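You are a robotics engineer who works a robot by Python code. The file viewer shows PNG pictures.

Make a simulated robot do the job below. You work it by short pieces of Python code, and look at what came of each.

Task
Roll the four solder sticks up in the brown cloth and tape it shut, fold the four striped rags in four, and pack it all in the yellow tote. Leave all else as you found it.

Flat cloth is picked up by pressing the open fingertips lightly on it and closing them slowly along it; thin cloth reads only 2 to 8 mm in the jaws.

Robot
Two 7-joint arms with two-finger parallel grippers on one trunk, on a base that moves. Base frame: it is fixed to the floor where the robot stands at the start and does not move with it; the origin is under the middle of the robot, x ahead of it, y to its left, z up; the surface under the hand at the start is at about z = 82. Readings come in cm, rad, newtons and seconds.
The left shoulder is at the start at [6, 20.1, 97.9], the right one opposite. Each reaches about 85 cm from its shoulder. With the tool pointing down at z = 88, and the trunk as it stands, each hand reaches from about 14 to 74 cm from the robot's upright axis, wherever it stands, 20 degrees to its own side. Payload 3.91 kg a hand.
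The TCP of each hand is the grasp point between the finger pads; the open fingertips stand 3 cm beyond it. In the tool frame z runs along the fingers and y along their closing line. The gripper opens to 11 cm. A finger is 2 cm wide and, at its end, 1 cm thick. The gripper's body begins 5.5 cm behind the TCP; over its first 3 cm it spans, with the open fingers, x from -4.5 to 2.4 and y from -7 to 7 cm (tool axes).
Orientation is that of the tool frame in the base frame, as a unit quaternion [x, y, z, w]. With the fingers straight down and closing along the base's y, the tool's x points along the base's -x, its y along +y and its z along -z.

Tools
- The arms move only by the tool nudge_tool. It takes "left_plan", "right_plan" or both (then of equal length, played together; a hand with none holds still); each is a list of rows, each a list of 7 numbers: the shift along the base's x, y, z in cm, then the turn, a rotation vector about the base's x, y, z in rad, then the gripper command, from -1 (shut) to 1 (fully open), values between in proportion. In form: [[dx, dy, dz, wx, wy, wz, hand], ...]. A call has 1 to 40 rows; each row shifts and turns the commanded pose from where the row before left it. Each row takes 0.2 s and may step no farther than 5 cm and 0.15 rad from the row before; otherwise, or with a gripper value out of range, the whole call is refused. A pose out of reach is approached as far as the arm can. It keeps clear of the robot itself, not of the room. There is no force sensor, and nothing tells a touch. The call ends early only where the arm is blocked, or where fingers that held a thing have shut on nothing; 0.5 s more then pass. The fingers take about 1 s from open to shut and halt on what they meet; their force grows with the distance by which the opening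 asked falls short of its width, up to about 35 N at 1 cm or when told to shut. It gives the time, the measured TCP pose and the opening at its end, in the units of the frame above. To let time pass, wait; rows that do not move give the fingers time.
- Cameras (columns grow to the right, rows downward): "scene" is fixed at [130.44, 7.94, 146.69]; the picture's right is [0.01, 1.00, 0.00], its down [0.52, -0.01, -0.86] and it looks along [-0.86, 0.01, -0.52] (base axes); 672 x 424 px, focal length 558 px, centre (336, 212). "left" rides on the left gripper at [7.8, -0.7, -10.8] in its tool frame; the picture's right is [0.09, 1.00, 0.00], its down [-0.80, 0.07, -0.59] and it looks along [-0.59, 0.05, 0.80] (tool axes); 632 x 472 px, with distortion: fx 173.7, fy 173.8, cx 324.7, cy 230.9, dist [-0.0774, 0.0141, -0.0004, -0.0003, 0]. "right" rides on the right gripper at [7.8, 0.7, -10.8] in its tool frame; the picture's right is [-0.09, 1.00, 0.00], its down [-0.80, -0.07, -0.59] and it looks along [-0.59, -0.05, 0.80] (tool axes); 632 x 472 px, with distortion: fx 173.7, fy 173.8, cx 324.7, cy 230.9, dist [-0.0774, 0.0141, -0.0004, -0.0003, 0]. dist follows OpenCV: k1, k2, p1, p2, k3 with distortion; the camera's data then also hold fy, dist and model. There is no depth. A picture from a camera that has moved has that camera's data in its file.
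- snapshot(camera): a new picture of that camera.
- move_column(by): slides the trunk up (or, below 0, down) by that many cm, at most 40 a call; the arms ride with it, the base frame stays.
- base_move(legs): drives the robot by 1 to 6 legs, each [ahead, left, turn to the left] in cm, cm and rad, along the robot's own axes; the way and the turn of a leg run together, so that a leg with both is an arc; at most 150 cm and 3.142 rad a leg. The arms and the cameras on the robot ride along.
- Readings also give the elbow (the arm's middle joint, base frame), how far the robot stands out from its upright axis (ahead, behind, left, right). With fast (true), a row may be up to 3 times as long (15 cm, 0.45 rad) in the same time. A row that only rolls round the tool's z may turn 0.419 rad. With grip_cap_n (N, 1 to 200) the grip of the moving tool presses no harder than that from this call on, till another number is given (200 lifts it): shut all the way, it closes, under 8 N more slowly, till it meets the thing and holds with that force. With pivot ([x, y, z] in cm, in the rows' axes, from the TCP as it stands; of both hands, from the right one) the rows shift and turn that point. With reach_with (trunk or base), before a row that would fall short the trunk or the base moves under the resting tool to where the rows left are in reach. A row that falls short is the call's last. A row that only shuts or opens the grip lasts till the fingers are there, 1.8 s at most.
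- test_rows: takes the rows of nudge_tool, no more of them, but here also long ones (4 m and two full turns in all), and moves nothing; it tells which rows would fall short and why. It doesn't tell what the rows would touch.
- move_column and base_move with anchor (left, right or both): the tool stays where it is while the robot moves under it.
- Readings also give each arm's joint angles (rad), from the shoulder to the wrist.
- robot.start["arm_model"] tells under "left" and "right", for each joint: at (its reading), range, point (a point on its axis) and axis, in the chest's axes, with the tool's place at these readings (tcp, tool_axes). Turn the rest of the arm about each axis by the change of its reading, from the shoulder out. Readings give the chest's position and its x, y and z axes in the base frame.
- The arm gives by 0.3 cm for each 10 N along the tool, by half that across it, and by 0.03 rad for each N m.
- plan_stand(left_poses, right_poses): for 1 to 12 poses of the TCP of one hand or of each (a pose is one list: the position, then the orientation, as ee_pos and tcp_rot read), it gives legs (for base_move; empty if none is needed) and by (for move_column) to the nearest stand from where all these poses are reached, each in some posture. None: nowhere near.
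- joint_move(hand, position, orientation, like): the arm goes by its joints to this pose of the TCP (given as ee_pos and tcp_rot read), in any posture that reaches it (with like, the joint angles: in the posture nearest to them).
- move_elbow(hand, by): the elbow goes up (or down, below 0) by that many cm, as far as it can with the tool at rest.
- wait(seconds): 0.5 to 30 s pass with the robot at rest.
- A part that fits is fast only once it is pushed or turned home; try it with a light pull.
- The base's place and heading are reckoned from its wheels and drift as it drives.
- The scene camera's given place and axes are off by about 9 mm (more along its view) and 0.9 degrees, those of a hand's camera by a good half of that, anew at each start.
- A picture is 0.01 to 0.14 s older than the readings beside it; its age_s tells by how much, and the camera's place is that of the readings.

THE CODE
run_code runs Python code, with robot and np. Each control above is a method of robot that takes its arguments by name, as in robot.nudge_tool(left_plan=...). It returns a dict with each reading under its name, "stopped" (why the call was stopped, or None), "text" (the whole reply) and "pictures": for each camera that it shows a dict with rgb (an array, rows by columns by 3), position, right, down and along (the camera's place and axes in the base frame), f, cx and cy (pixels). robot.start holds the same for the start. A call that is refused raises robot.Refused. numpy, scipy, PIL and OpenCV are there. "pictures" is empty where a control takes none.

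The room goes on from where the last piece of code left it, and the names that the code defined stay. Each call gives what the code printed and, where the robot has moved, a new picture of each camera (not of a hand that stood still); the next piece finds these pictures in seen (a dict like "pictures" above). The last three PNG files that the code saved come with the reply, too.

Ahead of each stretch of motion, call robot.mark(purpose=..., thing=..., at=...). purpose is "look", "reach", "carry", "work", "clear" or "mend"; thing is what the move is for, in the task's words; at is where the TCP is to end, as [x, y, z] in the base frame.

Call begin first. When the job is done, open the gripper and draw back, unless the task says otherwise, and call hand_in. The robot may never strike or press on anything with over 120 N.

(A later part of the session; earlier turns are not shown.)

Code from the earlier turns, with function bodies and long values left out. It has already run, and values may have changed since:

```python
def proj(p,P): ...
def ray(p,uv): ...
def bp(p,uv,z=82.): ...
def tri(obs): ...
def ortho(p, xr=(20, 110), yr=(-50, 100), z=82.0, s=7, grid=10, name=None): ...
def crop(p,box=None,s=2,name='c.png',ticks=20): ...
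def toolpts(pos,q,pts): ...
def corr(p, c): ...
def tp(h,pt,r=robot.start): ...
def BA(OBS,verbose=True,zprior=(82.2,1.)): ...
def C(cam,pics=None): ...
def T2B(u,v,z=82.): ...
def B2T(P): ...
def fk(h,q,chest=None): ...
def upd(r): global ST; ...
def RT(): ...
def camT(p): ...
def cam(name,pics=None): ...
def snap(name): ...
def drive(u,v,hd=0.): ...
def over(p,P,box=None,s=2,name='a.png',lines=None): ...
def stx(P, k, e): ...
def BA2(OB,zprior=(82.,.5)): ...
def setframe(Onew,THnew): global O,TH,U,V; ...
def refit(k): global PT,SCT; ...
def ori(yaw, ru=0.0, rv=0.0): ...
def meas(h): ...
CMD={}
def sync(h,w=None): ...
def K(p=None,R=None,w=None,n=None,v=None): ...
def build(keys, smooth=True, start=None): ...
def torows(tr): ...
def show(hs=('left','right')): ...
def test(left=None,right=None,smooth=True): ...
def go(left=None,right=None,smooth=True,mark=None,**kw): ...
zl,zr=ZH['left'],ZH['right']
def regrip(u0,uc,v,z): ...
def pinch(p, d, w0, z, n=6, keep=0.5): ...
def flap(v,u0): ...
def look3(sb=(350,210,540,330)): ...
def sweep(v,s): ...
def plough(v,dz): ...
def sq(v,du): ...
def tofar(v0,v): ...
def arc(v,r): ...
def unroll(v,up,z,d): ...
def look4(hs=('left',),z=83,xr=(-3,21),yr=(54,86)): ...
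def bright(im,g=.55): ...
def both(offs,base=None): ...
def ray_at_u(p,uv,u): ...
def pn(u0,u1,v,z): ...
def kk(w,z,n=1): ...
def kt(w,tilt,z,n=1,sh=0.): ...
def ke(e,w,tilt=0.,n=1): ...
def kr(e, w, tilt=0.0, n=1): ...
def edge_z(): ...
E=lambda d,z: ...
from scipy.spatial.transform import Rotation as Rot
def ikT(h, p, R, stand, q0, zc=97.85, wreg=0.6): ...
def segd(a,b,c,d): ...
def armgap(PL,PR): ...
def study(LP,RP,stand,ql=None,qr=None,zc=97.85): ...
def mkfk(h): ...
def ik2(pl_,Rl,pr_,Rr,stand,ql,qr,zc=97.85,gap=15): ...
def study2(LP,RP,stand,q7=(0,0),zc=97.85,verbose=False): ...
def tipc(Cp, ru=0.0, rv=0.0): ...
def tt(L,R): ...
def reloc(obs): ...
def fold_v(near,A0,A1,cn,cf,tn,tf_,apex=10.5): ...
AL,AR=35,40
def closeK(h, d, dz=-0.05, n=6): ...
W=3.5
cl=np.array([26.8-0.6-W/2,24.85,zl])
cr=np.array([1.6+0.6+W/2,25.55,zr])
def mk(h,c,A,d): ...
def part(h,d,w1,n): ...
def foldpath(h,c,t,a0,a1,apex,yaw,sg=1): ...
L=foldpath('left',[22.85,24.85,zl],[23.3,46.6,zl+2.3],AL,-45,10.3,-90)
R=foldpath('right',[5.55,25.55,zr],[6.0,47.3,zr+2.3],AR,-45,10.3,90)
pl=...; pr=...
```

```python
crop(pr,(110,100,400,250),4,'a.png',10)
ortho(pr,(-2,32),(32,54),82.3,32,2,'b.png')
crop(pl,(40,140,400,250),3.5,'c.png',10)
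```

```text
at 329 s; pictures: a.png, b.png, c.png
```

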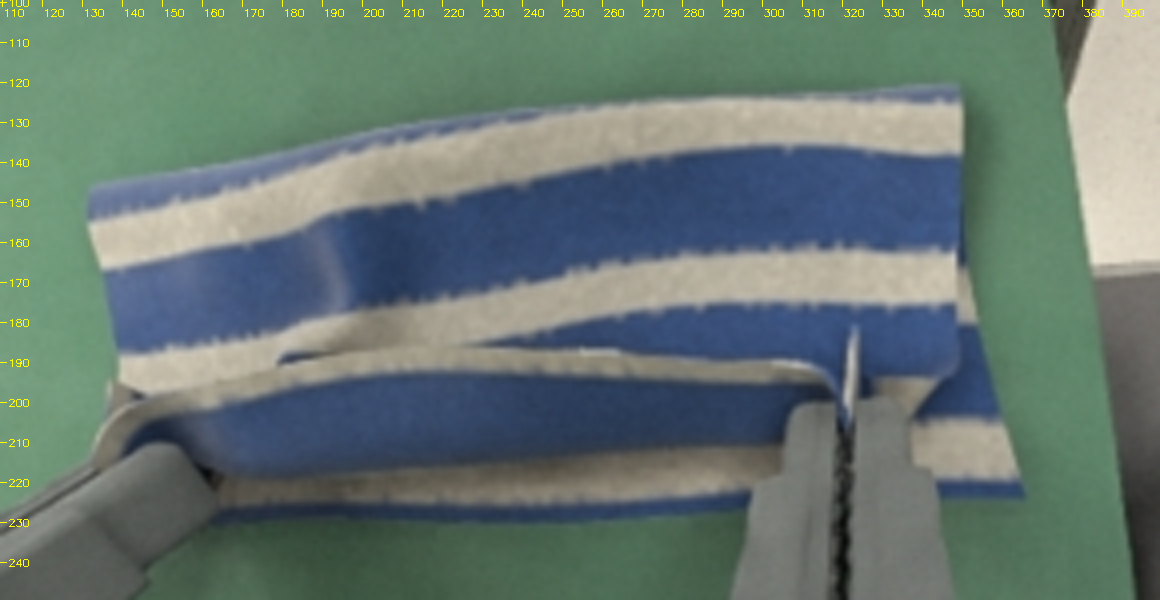

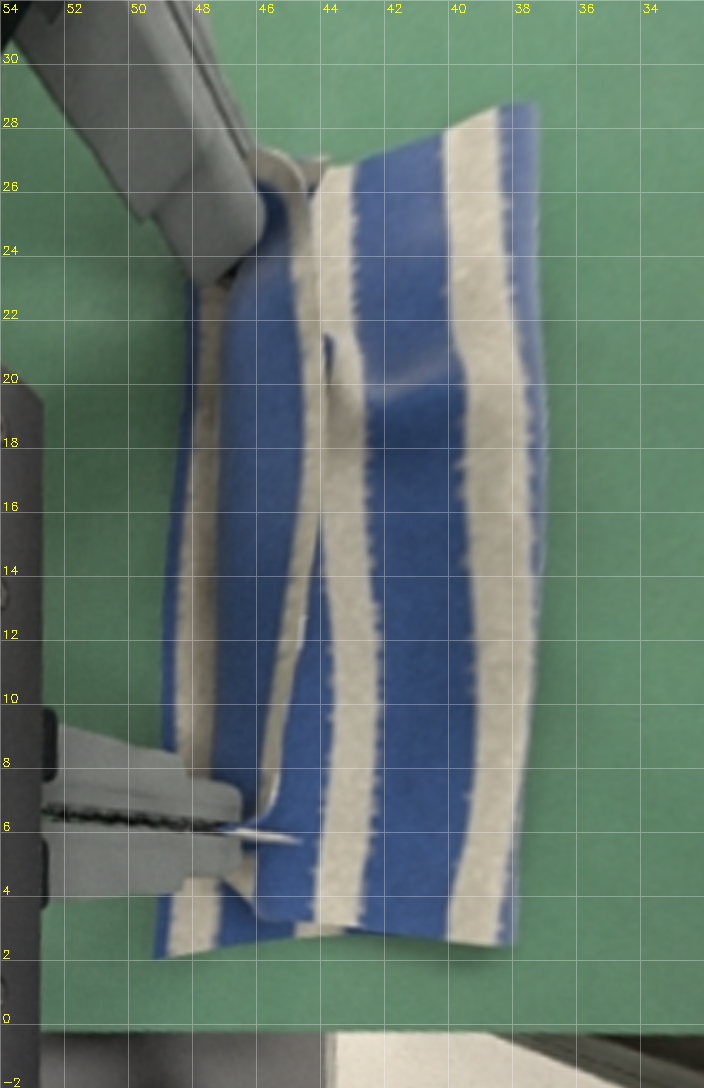

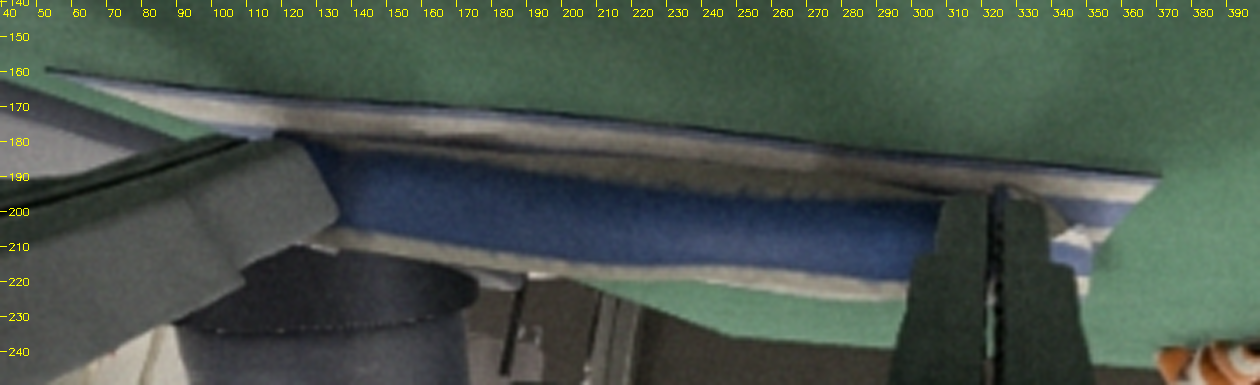

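```python
def redo(u,vf,ve,z0,yaw):
    return [K(tipc([u,vf+3.5,z0+7.8],-25),ori(yaw,-25),0,3),K(tipc([u-0.15,vf-1.5,z0+8.8],-12),ori(yaw,-12),0,3),
            K(tipc([u,vf+3.2,z0+6.6],-32),ori(yaw,-32),0,3),K(tipc([u,ve,z0+2.25],-50),ori(yaw,-50),0,4)]
L=redo(23.3,36.3,44.9,zl,-90);R=redo(5.9,37.0,45.7,zr,90)
if test(L,R):
    go(L,R,mark=('mend','blue striped rag'))
    show()
    pr=snap('right');pl=snap('left');ps=snap('scene')
    ortho(pr,(-2,32),(32,54),82.3,32,2,'b.png')
    crop(ps,(200,190,400,340),6,'c.png',10)
```

```text
14 rows: every row is in reach
left tip [23.33 45.48 83.5 ] err [ 0.03 -0.06 -0.  ] rot err [-0.26 -0.04  0.02] w 0.2 elbow [  1.  78. 115.] q [ 0.62  0.82  0.69  1.7   0.05  0.8  -1.69]
right tip [ 5.87 46.2  83.47] err [-0.03 -0.14  0.03] rot err [-0.25 -0.1  -0.12] w 0.2 elbow [ -7.  42. 116.] q [-1.18  1.3  -0.21  1.2  -0.35  1.75 -0.43]
at 332 s; pictures: scene, right, left, b.png, c.png
```

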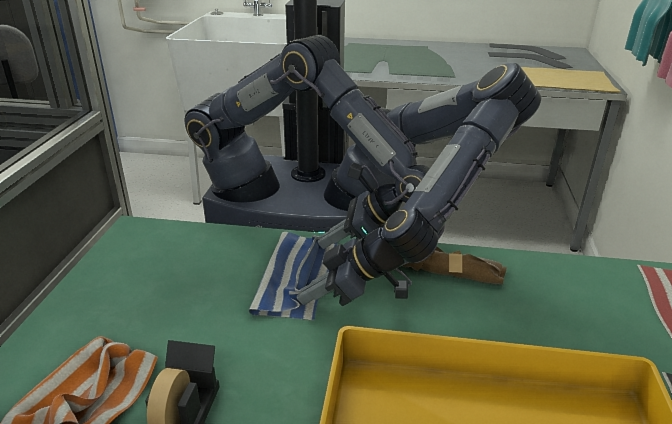

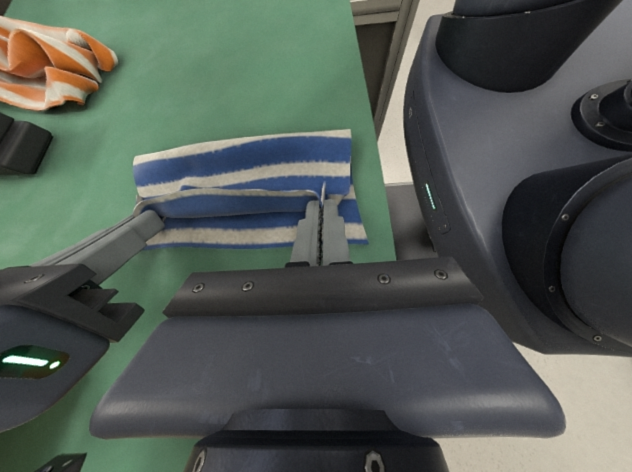

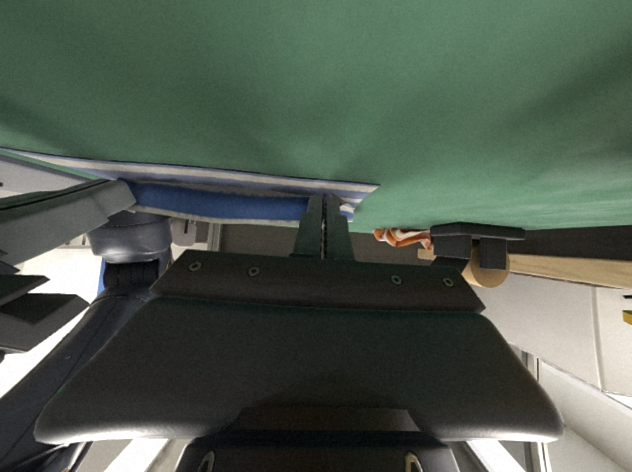

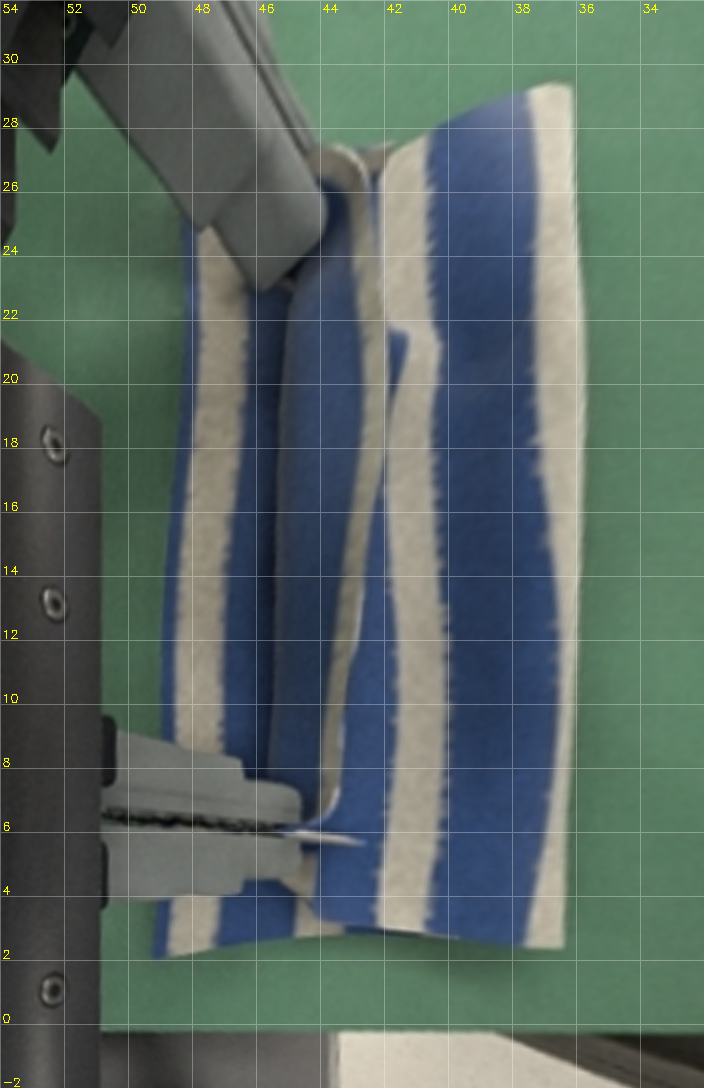

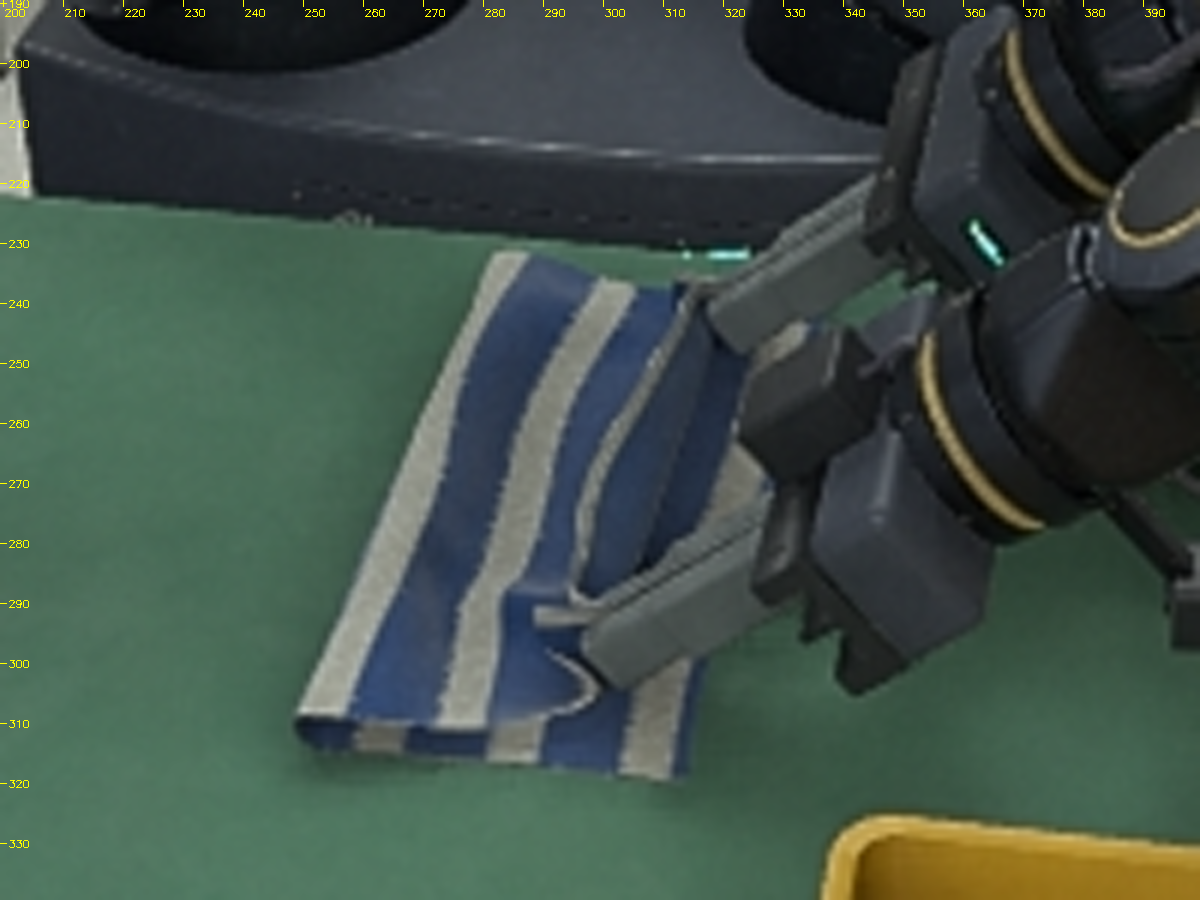

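```python
def rel(h,yaw,sg=1):
    p=CMD[h][0]
    return [K(p+[0,0.3*sg,0],None,1.2,2),K(p+[0,1.8*sg,0.1],None,2.6,2),K(p+[0,4.5*sg,1.6],ori(yaw,-38*sg),3.0,2),K(p+[0,6*sg,5],ori(yaw,-20*sg),3.4,3)]
L=rel('left',-90);R=rel('right',90)
if test(L,R):
    go(L,R,mark=('clear','blue striped rag'))
    show()
    pr=snap('right');pl=snap('left');ps=snap('scene')
    ortho(pr,(-2,32),(32,54),82.3,32,2,'b.png')
    crop(ps,(200,190,400,340),6,'c.png',10)
```

```text
9 rows: every row is in reach
left tip [23.3  51.53 88.56] err [ 0.   -0.02  0.06] rot err [ 0.07 -0.01  0.21] w 3.4 elbow [ -3.  72. 124.] q [ 0.29  0.54  0.47  1.64 -0.28  1.03 -1.3 ]
right tip [ 5.87 52.23 88.48] err [-0.03 -0.12  0.04] rot err [-0.17 -0.18 -0.17] w 3.47 elbow [ -8.  35. 124.] q [-1.15  1.01 -0.15  1.3  -0.22  1.45 -0.45]
at 336 s; pictures: scene, right, left, b.png, c.png
```

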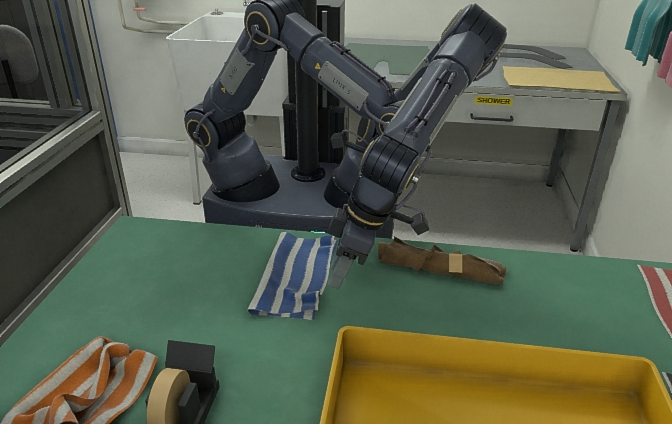

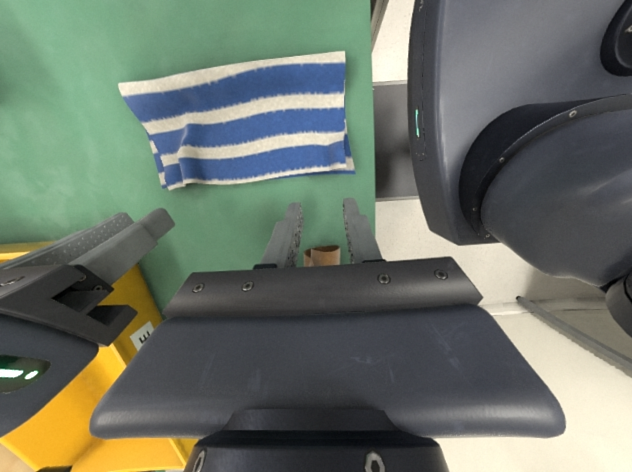

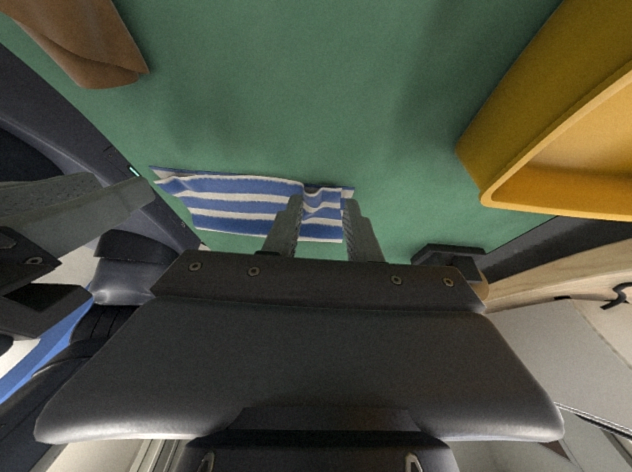

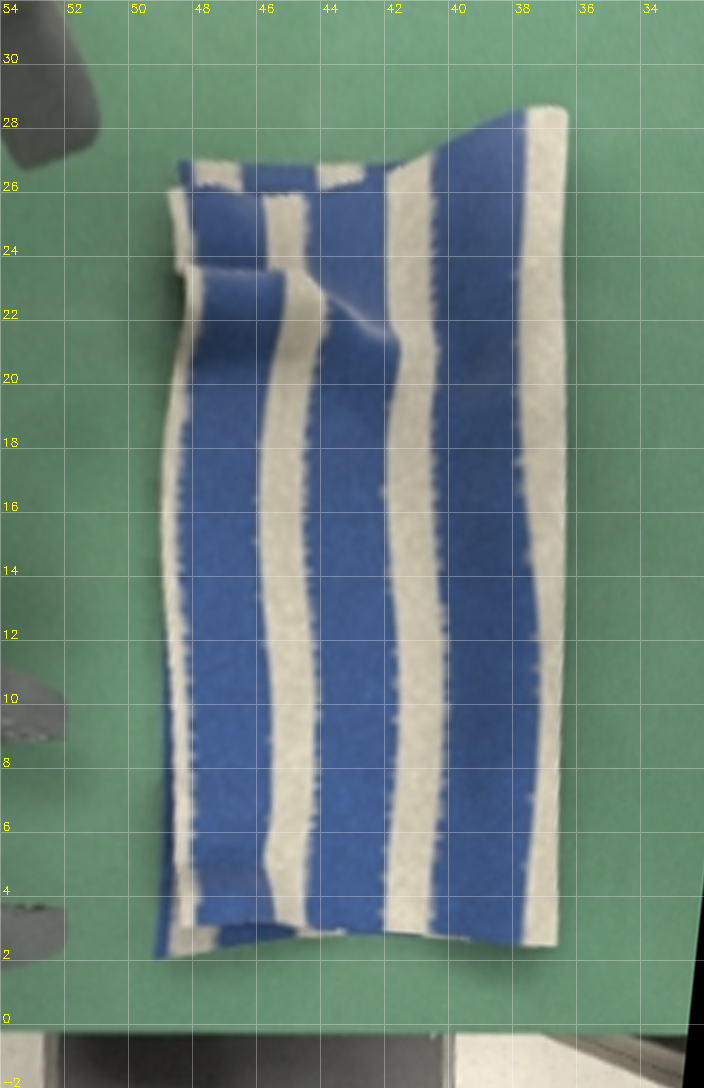

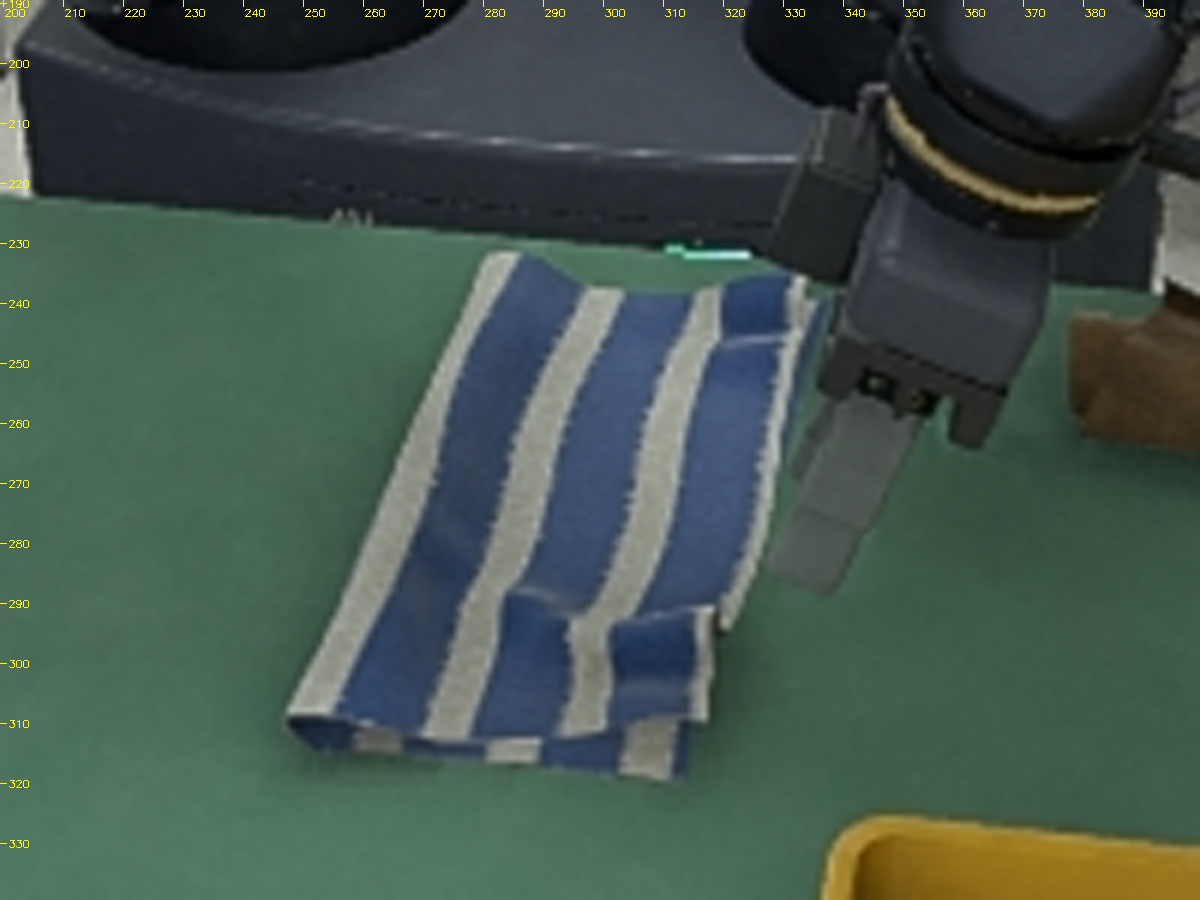

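```python
Rx=lambda a:Rot.from_euler('x',a,degrees=True).as_matrix()
Ry=lambda a:Rot.from_euler('y',a,degrees=True).as_matrix()
def k2(h,P,rv,w,n=1,la=15,v=None):
    # P: middle between the two outer tip edges of a hand closing along u and leaning outward by la, then pitched by rv
    sg=1 if h=='left' else -1
    R_=Ry(rv)@Rx(-sg*la)@ori(-90*sg)
    p=np.array(P,float)+Ry(rv)@np.array([0,-sg*np.cos(np.radians(la)),np.sin(np.radians(la))])
    return K(p,R_,w,n,v)
for d,rv1 in ((1,45),(1,38),(-1,-40),(-1,-30)):
    us=(5.9,14.6,23.5) if d>0 else (23.3,14.6,6)
    L=[k2('left',[us[0],48.5,86],0,4,v=30),k2('left',[us[0],47.6,82.1],0,0),k2('left',[us[1],47.3,91],rv1*.6,0),k2('left',[us[2],47,83],rv1,0),k2('left',[us[2]+3*d,47,86],rv1,3)]
    R=[k2('right',[us[0],37,86],0,4,v=30),k2('right',[us[0],38.2,82.1],0,0),k2('right',[us[1],37.9,91],rv1*.6,0),k2('right',[us[2],37.6,83],rv1,0),k2('right',[us[2]+3*d,37.6,86],rv1,3)]
    print(d,rv1); test(L,R,False)
for uv in [(345.3,51),(355,172.5),(347,169),(119,83.5),(162,188),(168,188.5)]: print(uv,bp(pr,uv,82.1).round(2),bp(pr,uv,83).round(2))
crop(pr,(280,40,380,190),7,'a.png',10); crop(pl,(140,150,370,250),5,'b.png',10)
```

```text
1 45
19 rows: left hand would fall short: row 19 (row 19: joint 6 at its end (1 is at the shoulder); short by 0.9 cm and 0.0 rad; no clear posture reaches the last pose from here; it does with the base 10.0 cm ahead and 0.0 to the left; it does with the tool turned by [-0.244, -0.332, 0.332] rad about the base axes; with reach_with the robot looks for a place from which the rows are in reach)
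right hand would fall short: row 19 (row 19: joint 6 at its end (1 is at the shoulder); short by 1.4 cm and 0.0 rad; the last pose is in reach with the trunk moved by 5.0 cm; with reach_with the robot looks for a place from which the rows are in reach)
1 38
18 rows: every row is in reach
-1 -40
18 rows: left hand would fall short: row 16, 17, 18 (row 16: joint 4 at its end (1 is at the shoulder); short by 3.0 cm and 0.07 rad; the last pose is in reach with the trunk moved by -10.0 cm; with reach_with the robot looks for a place from which the rows are in reach)
-1 -30
18 rows: left hand would fall short: row 17, 18 (row 17: joint 4 at its end (1 is at the shoulder); short by 1.9 cm and 0.0 rad; the last pose is in reach with the trunk moved by -5.0 cm; with reach_with the robot looks for a place from which the rows are in reach)
(345.3, 51) [ 2.33 36.55 82.1 ] [ 2.44 37.1  83.  ]
(355, 172.5) [ 1.99 49.06 82.1 ] [ 2.12 49.09 83.  ]
(347, 169) [ 2.91 48.59 82.1 ] [ 3.   48.64 83.  ]
(119, 83.5) [28.64 36.23 82.1 ] [27.65 36.8  83.  ]
(162, 188) [27.16 48.41 82.1 ] [26.24 48.46 83.  ]
(168, 188.5) [26.29 48.57 82.1 ] [25.4  48.62 83.  ]
at 336 s; pictures: scene, a.png, b.png
```

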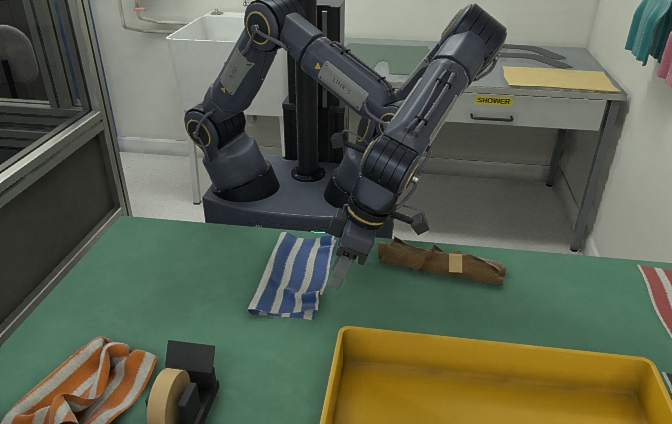

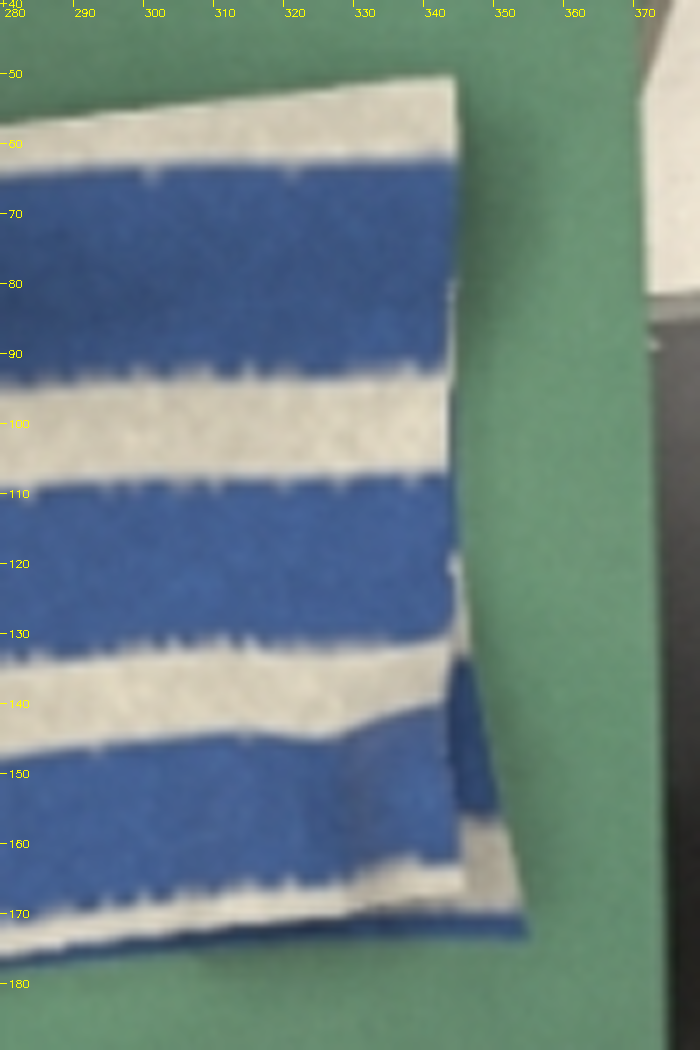

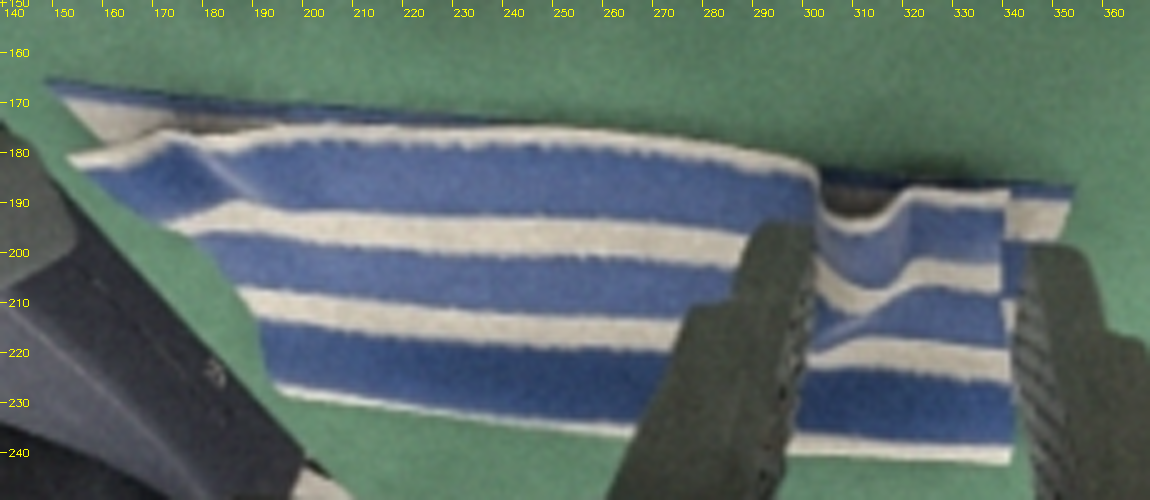

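```python
W=3.8
pL=np.array([2.7+W/2,47.5,zl]);pR=np.array([3.0+W/2,38.4,zr])
L=[K([19,50.5,88],ori(-90,-18),3.6,4),k2('left',pL+[0.3,0,2.6],-1.8,W,5),k2('left',pL+[0,0,0.0],-1.8,W,4)]
R=[K([5.2,41,87.5],ori(90,8),3.6,4),k2('right',pR+[0,0,2.6],0,W,5),k2('right',pR+[0,0,0.04],0,W,4)]
if test(L,R):
    go(L,R,mark=('reach','blue striped rag'))
    show()
    pr=snap('right');pl=snap('left');ps=snap('scene')
    crop(pr,(260,150,390,260),8,'a.png',10);crop(pl,(260,150,390,260),8,'b.png',10)
```

```text
14 rows: every row is in reach
left tip [ 4.66 46.39 82.46] err [ 0.06 -0.15  0.19] rot err [-0.02 -0.16  0.03] w 3.71 elbow [-10.  69. 128.] q [ 0.11  0.29  0.44  2.37 -0.43  0.54 -0.89]
right tip [ 4.88 39.21 82.44] err [-0.02 -0.16  0.18] rot err [-0.02  0.18 -0.12] w 3.76 elbow [ -7.  17. 129.] q [-0.68  0.52 -0.06  2.18 -0.08  0.5  -0.87]
at 339 s; pictures: scene, right, left, a.png, b.png
```

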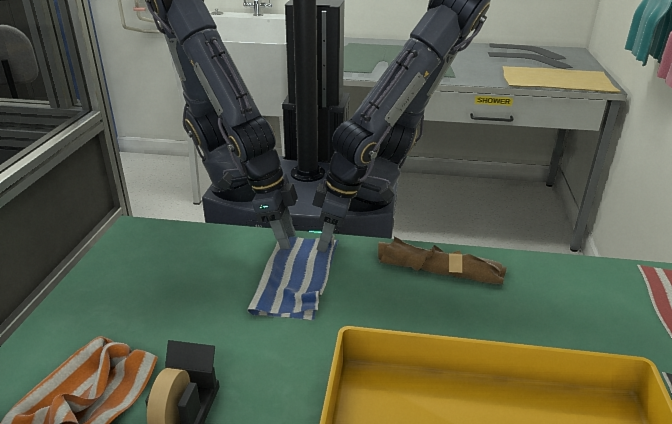

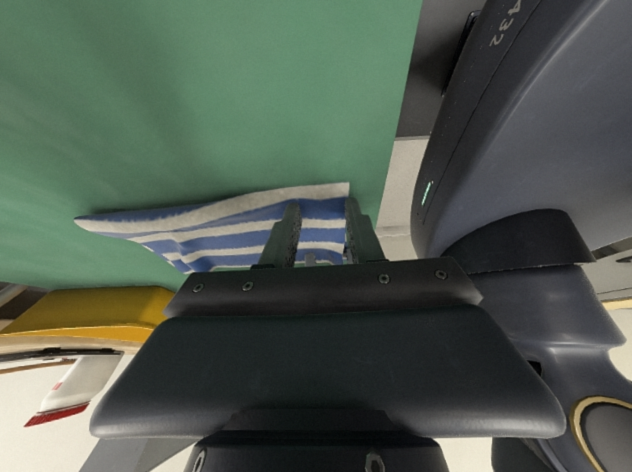

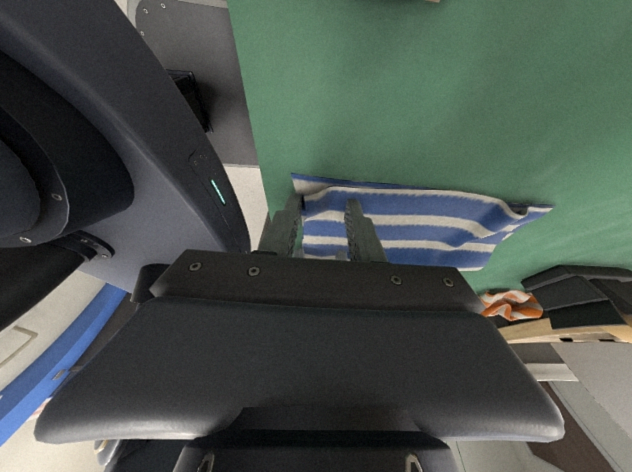

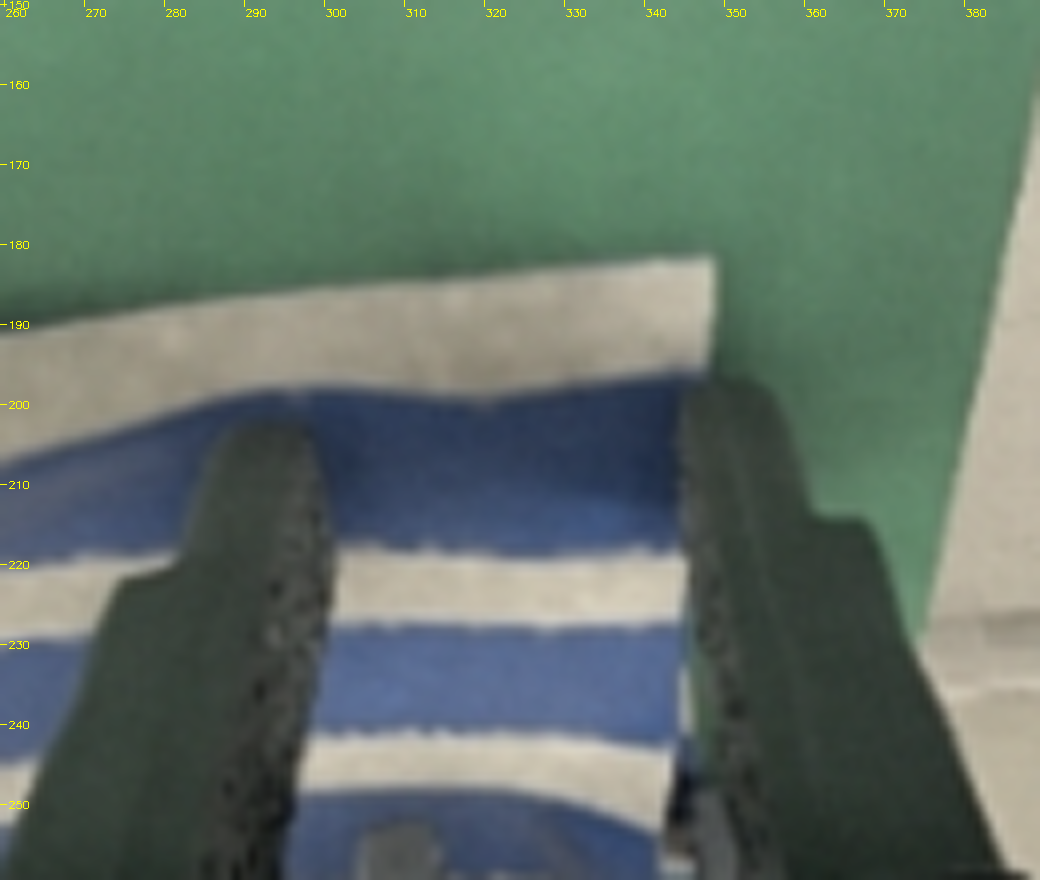

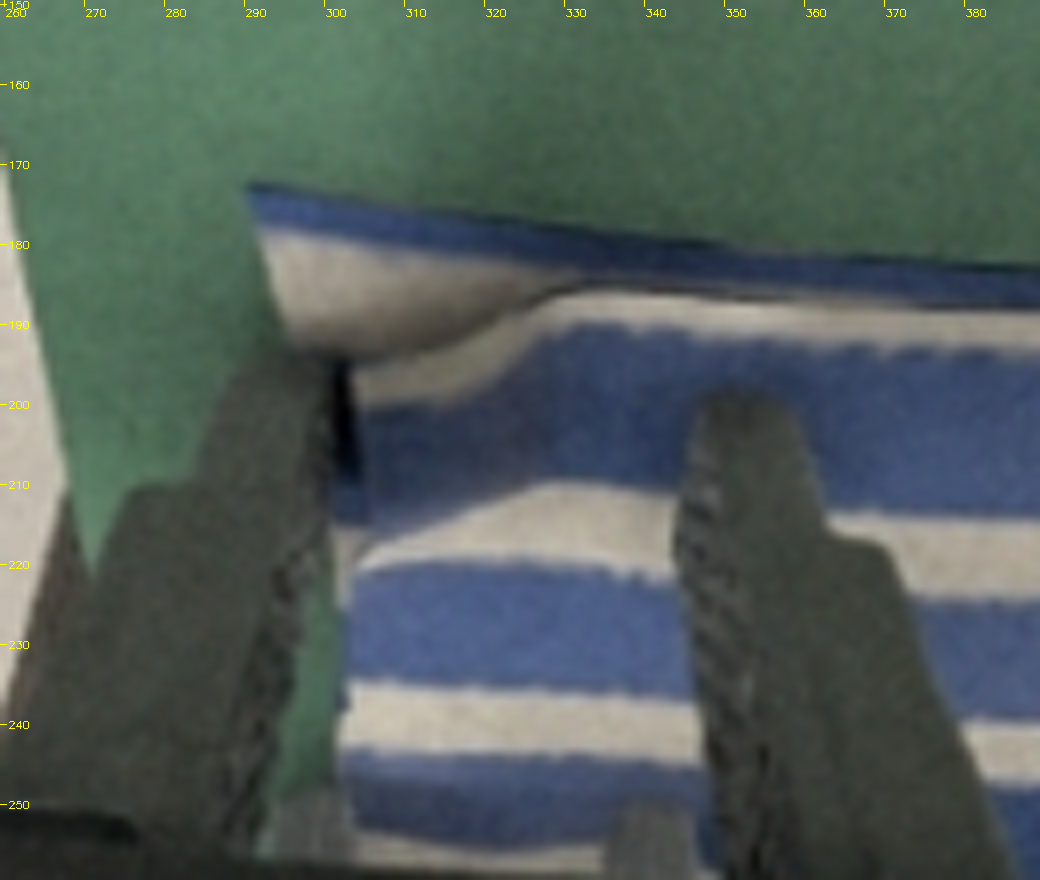

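```python
def closeK2(h,d,n=9,dz=-0.05):
    p,R_,w=CMD[h]; d=np.array(d,float)
    return [K(p+d*0.15+[0,0,dz],None,w-0.3,1),K(p+d*(w/2-0.2)+[0,0,dz+0.05],None,0.0,n),K(None,None,0.0,1)]
go(closeK2('left',[1,0,0]),closeK2('right',[1,0,0]),smooth=False,mark=('reach','blue striped rag'))
show()
pr=snap('right');pl=snap('left');ps=snap('scene')
crop(pr,(260,150,390,260),8,'a.png',10);crop(pl,(260,150,390,260),8,'b.png',10);crop(ps,(220,200,380,330),7,'c.png',10)
```

```text
left tip [ 6.08 46.33 82.47] err [-0.21 -0.2   0.19] rot err [-0.19 -0.04 -0.15] w 0.4 elbow [ -9.  69. 128.] q [ 0.12  0.33  0.43  2.32 -0.43  0.56 -0.92]
right tip [ 6.47 39.19 82.43] err [-0.13 -0.18  0.17] rot err [-0.11  0.39  0.07] w 0.23 elbow [ -6.  17. 129.] q [-0.65  0.54 -0.05  2.13 -0.08  0.53 -0.9 ]
at 341 s; pictures: scene, right, left, a.png, b.png, c.png
```

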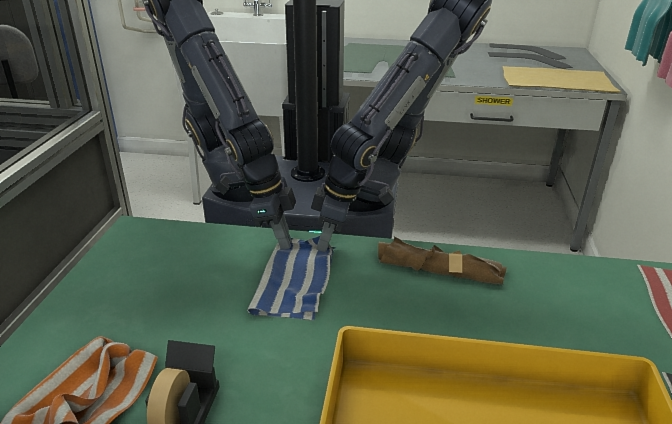

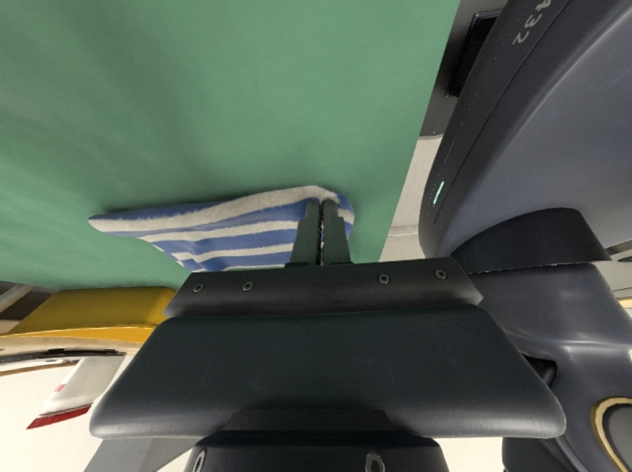

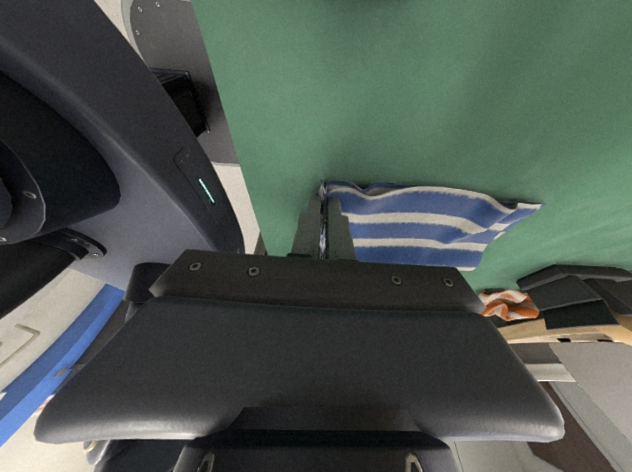

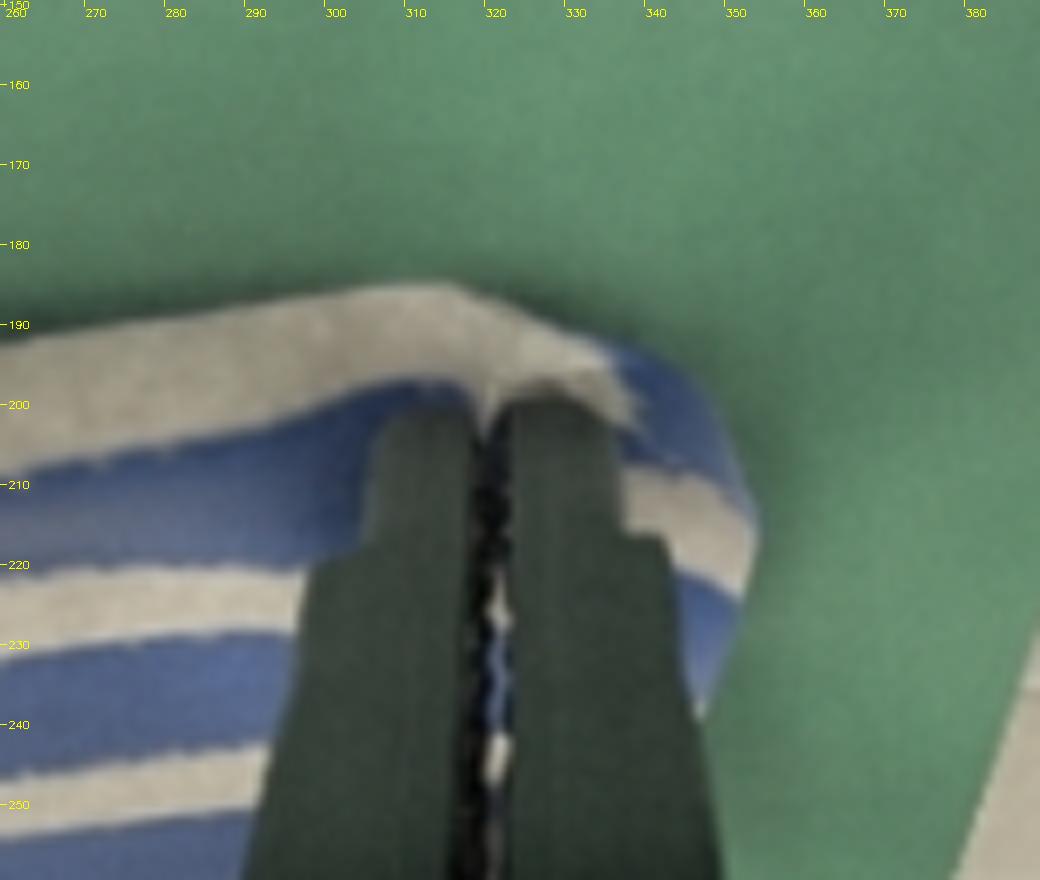

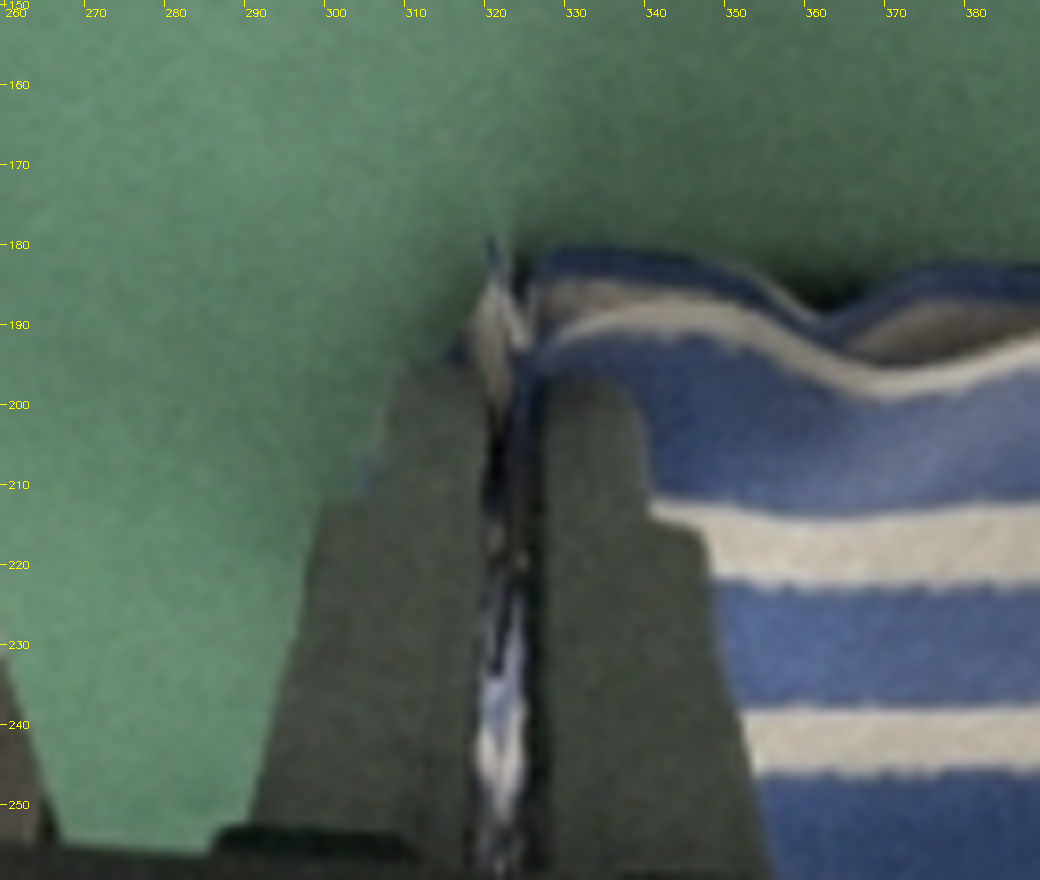

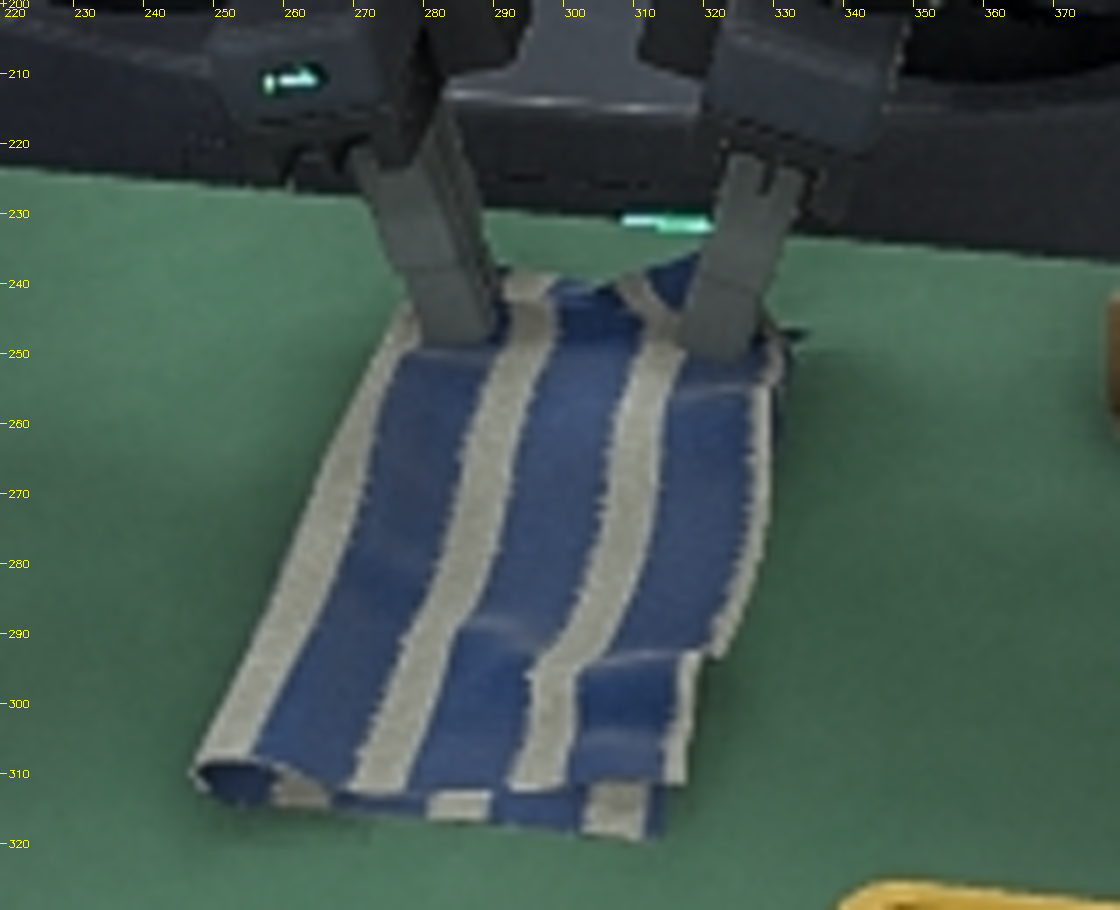

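```python
def fold2path(h,c,t,rv1,apex,rv0=0):
    c=np.array(c,float);t=np.array(t,float); ks=[]
    for s,zf,af in ((0.06,0.26,0.05),(0.25,0.68,0.25),(0.48,1.0,0.55),(0.75,0.68,0.85),(1,None,1)):
        p=c+(t-c)*s
        if zf is not None: p[2]=c[2]+apex*zf
        ks.append(k2(h,p,rv0+(rv1-rv0)*af,0.0,3))
    return ks
L=fold2path('left',[6.3,47.45,zl],[23.5,46.85,zl+1.5],40,8.4)
R=fold2path('right',[6.6,38.35,zr],[23.5,37.95,zr+1.6],40,8.2)
if test(L,R):
    go(L,R,mark=('work','blue striped rag'))
    show()
    pr=snap('right');pl=snap('left');ps=snap('scene')
    crop(pr,(260,130,440,270),6,'a.png',10);crop(pl,(200,130,380,270),6,'b.png',10);crop(ps,(220,200,380,330),7,'c.png',10)
```

```text
15 rows: every row is in reach
left tip [23.65 45.7  83.77] err [-0.02 -0.18  0.05] rot err [ 0.27 -0.25  0.02] w 0.25 elbow [ 11.  64. 111.] q [ 0.06  1.11  0.38  0.96 -0.21  1.77 -1.09]
right tip [23.63 38.74 83.87] err [-0.04 -0.17  0.11] rot err [-0.33  0.14  0.12] w 0.23 elbow [ 11.  21. 112.] q [-0.28  1.22 -0.    0.8   0.16  1.77 -1.1 ]
at 345 s; pictures: scene, right, left, a.png, b.png, c.png
```

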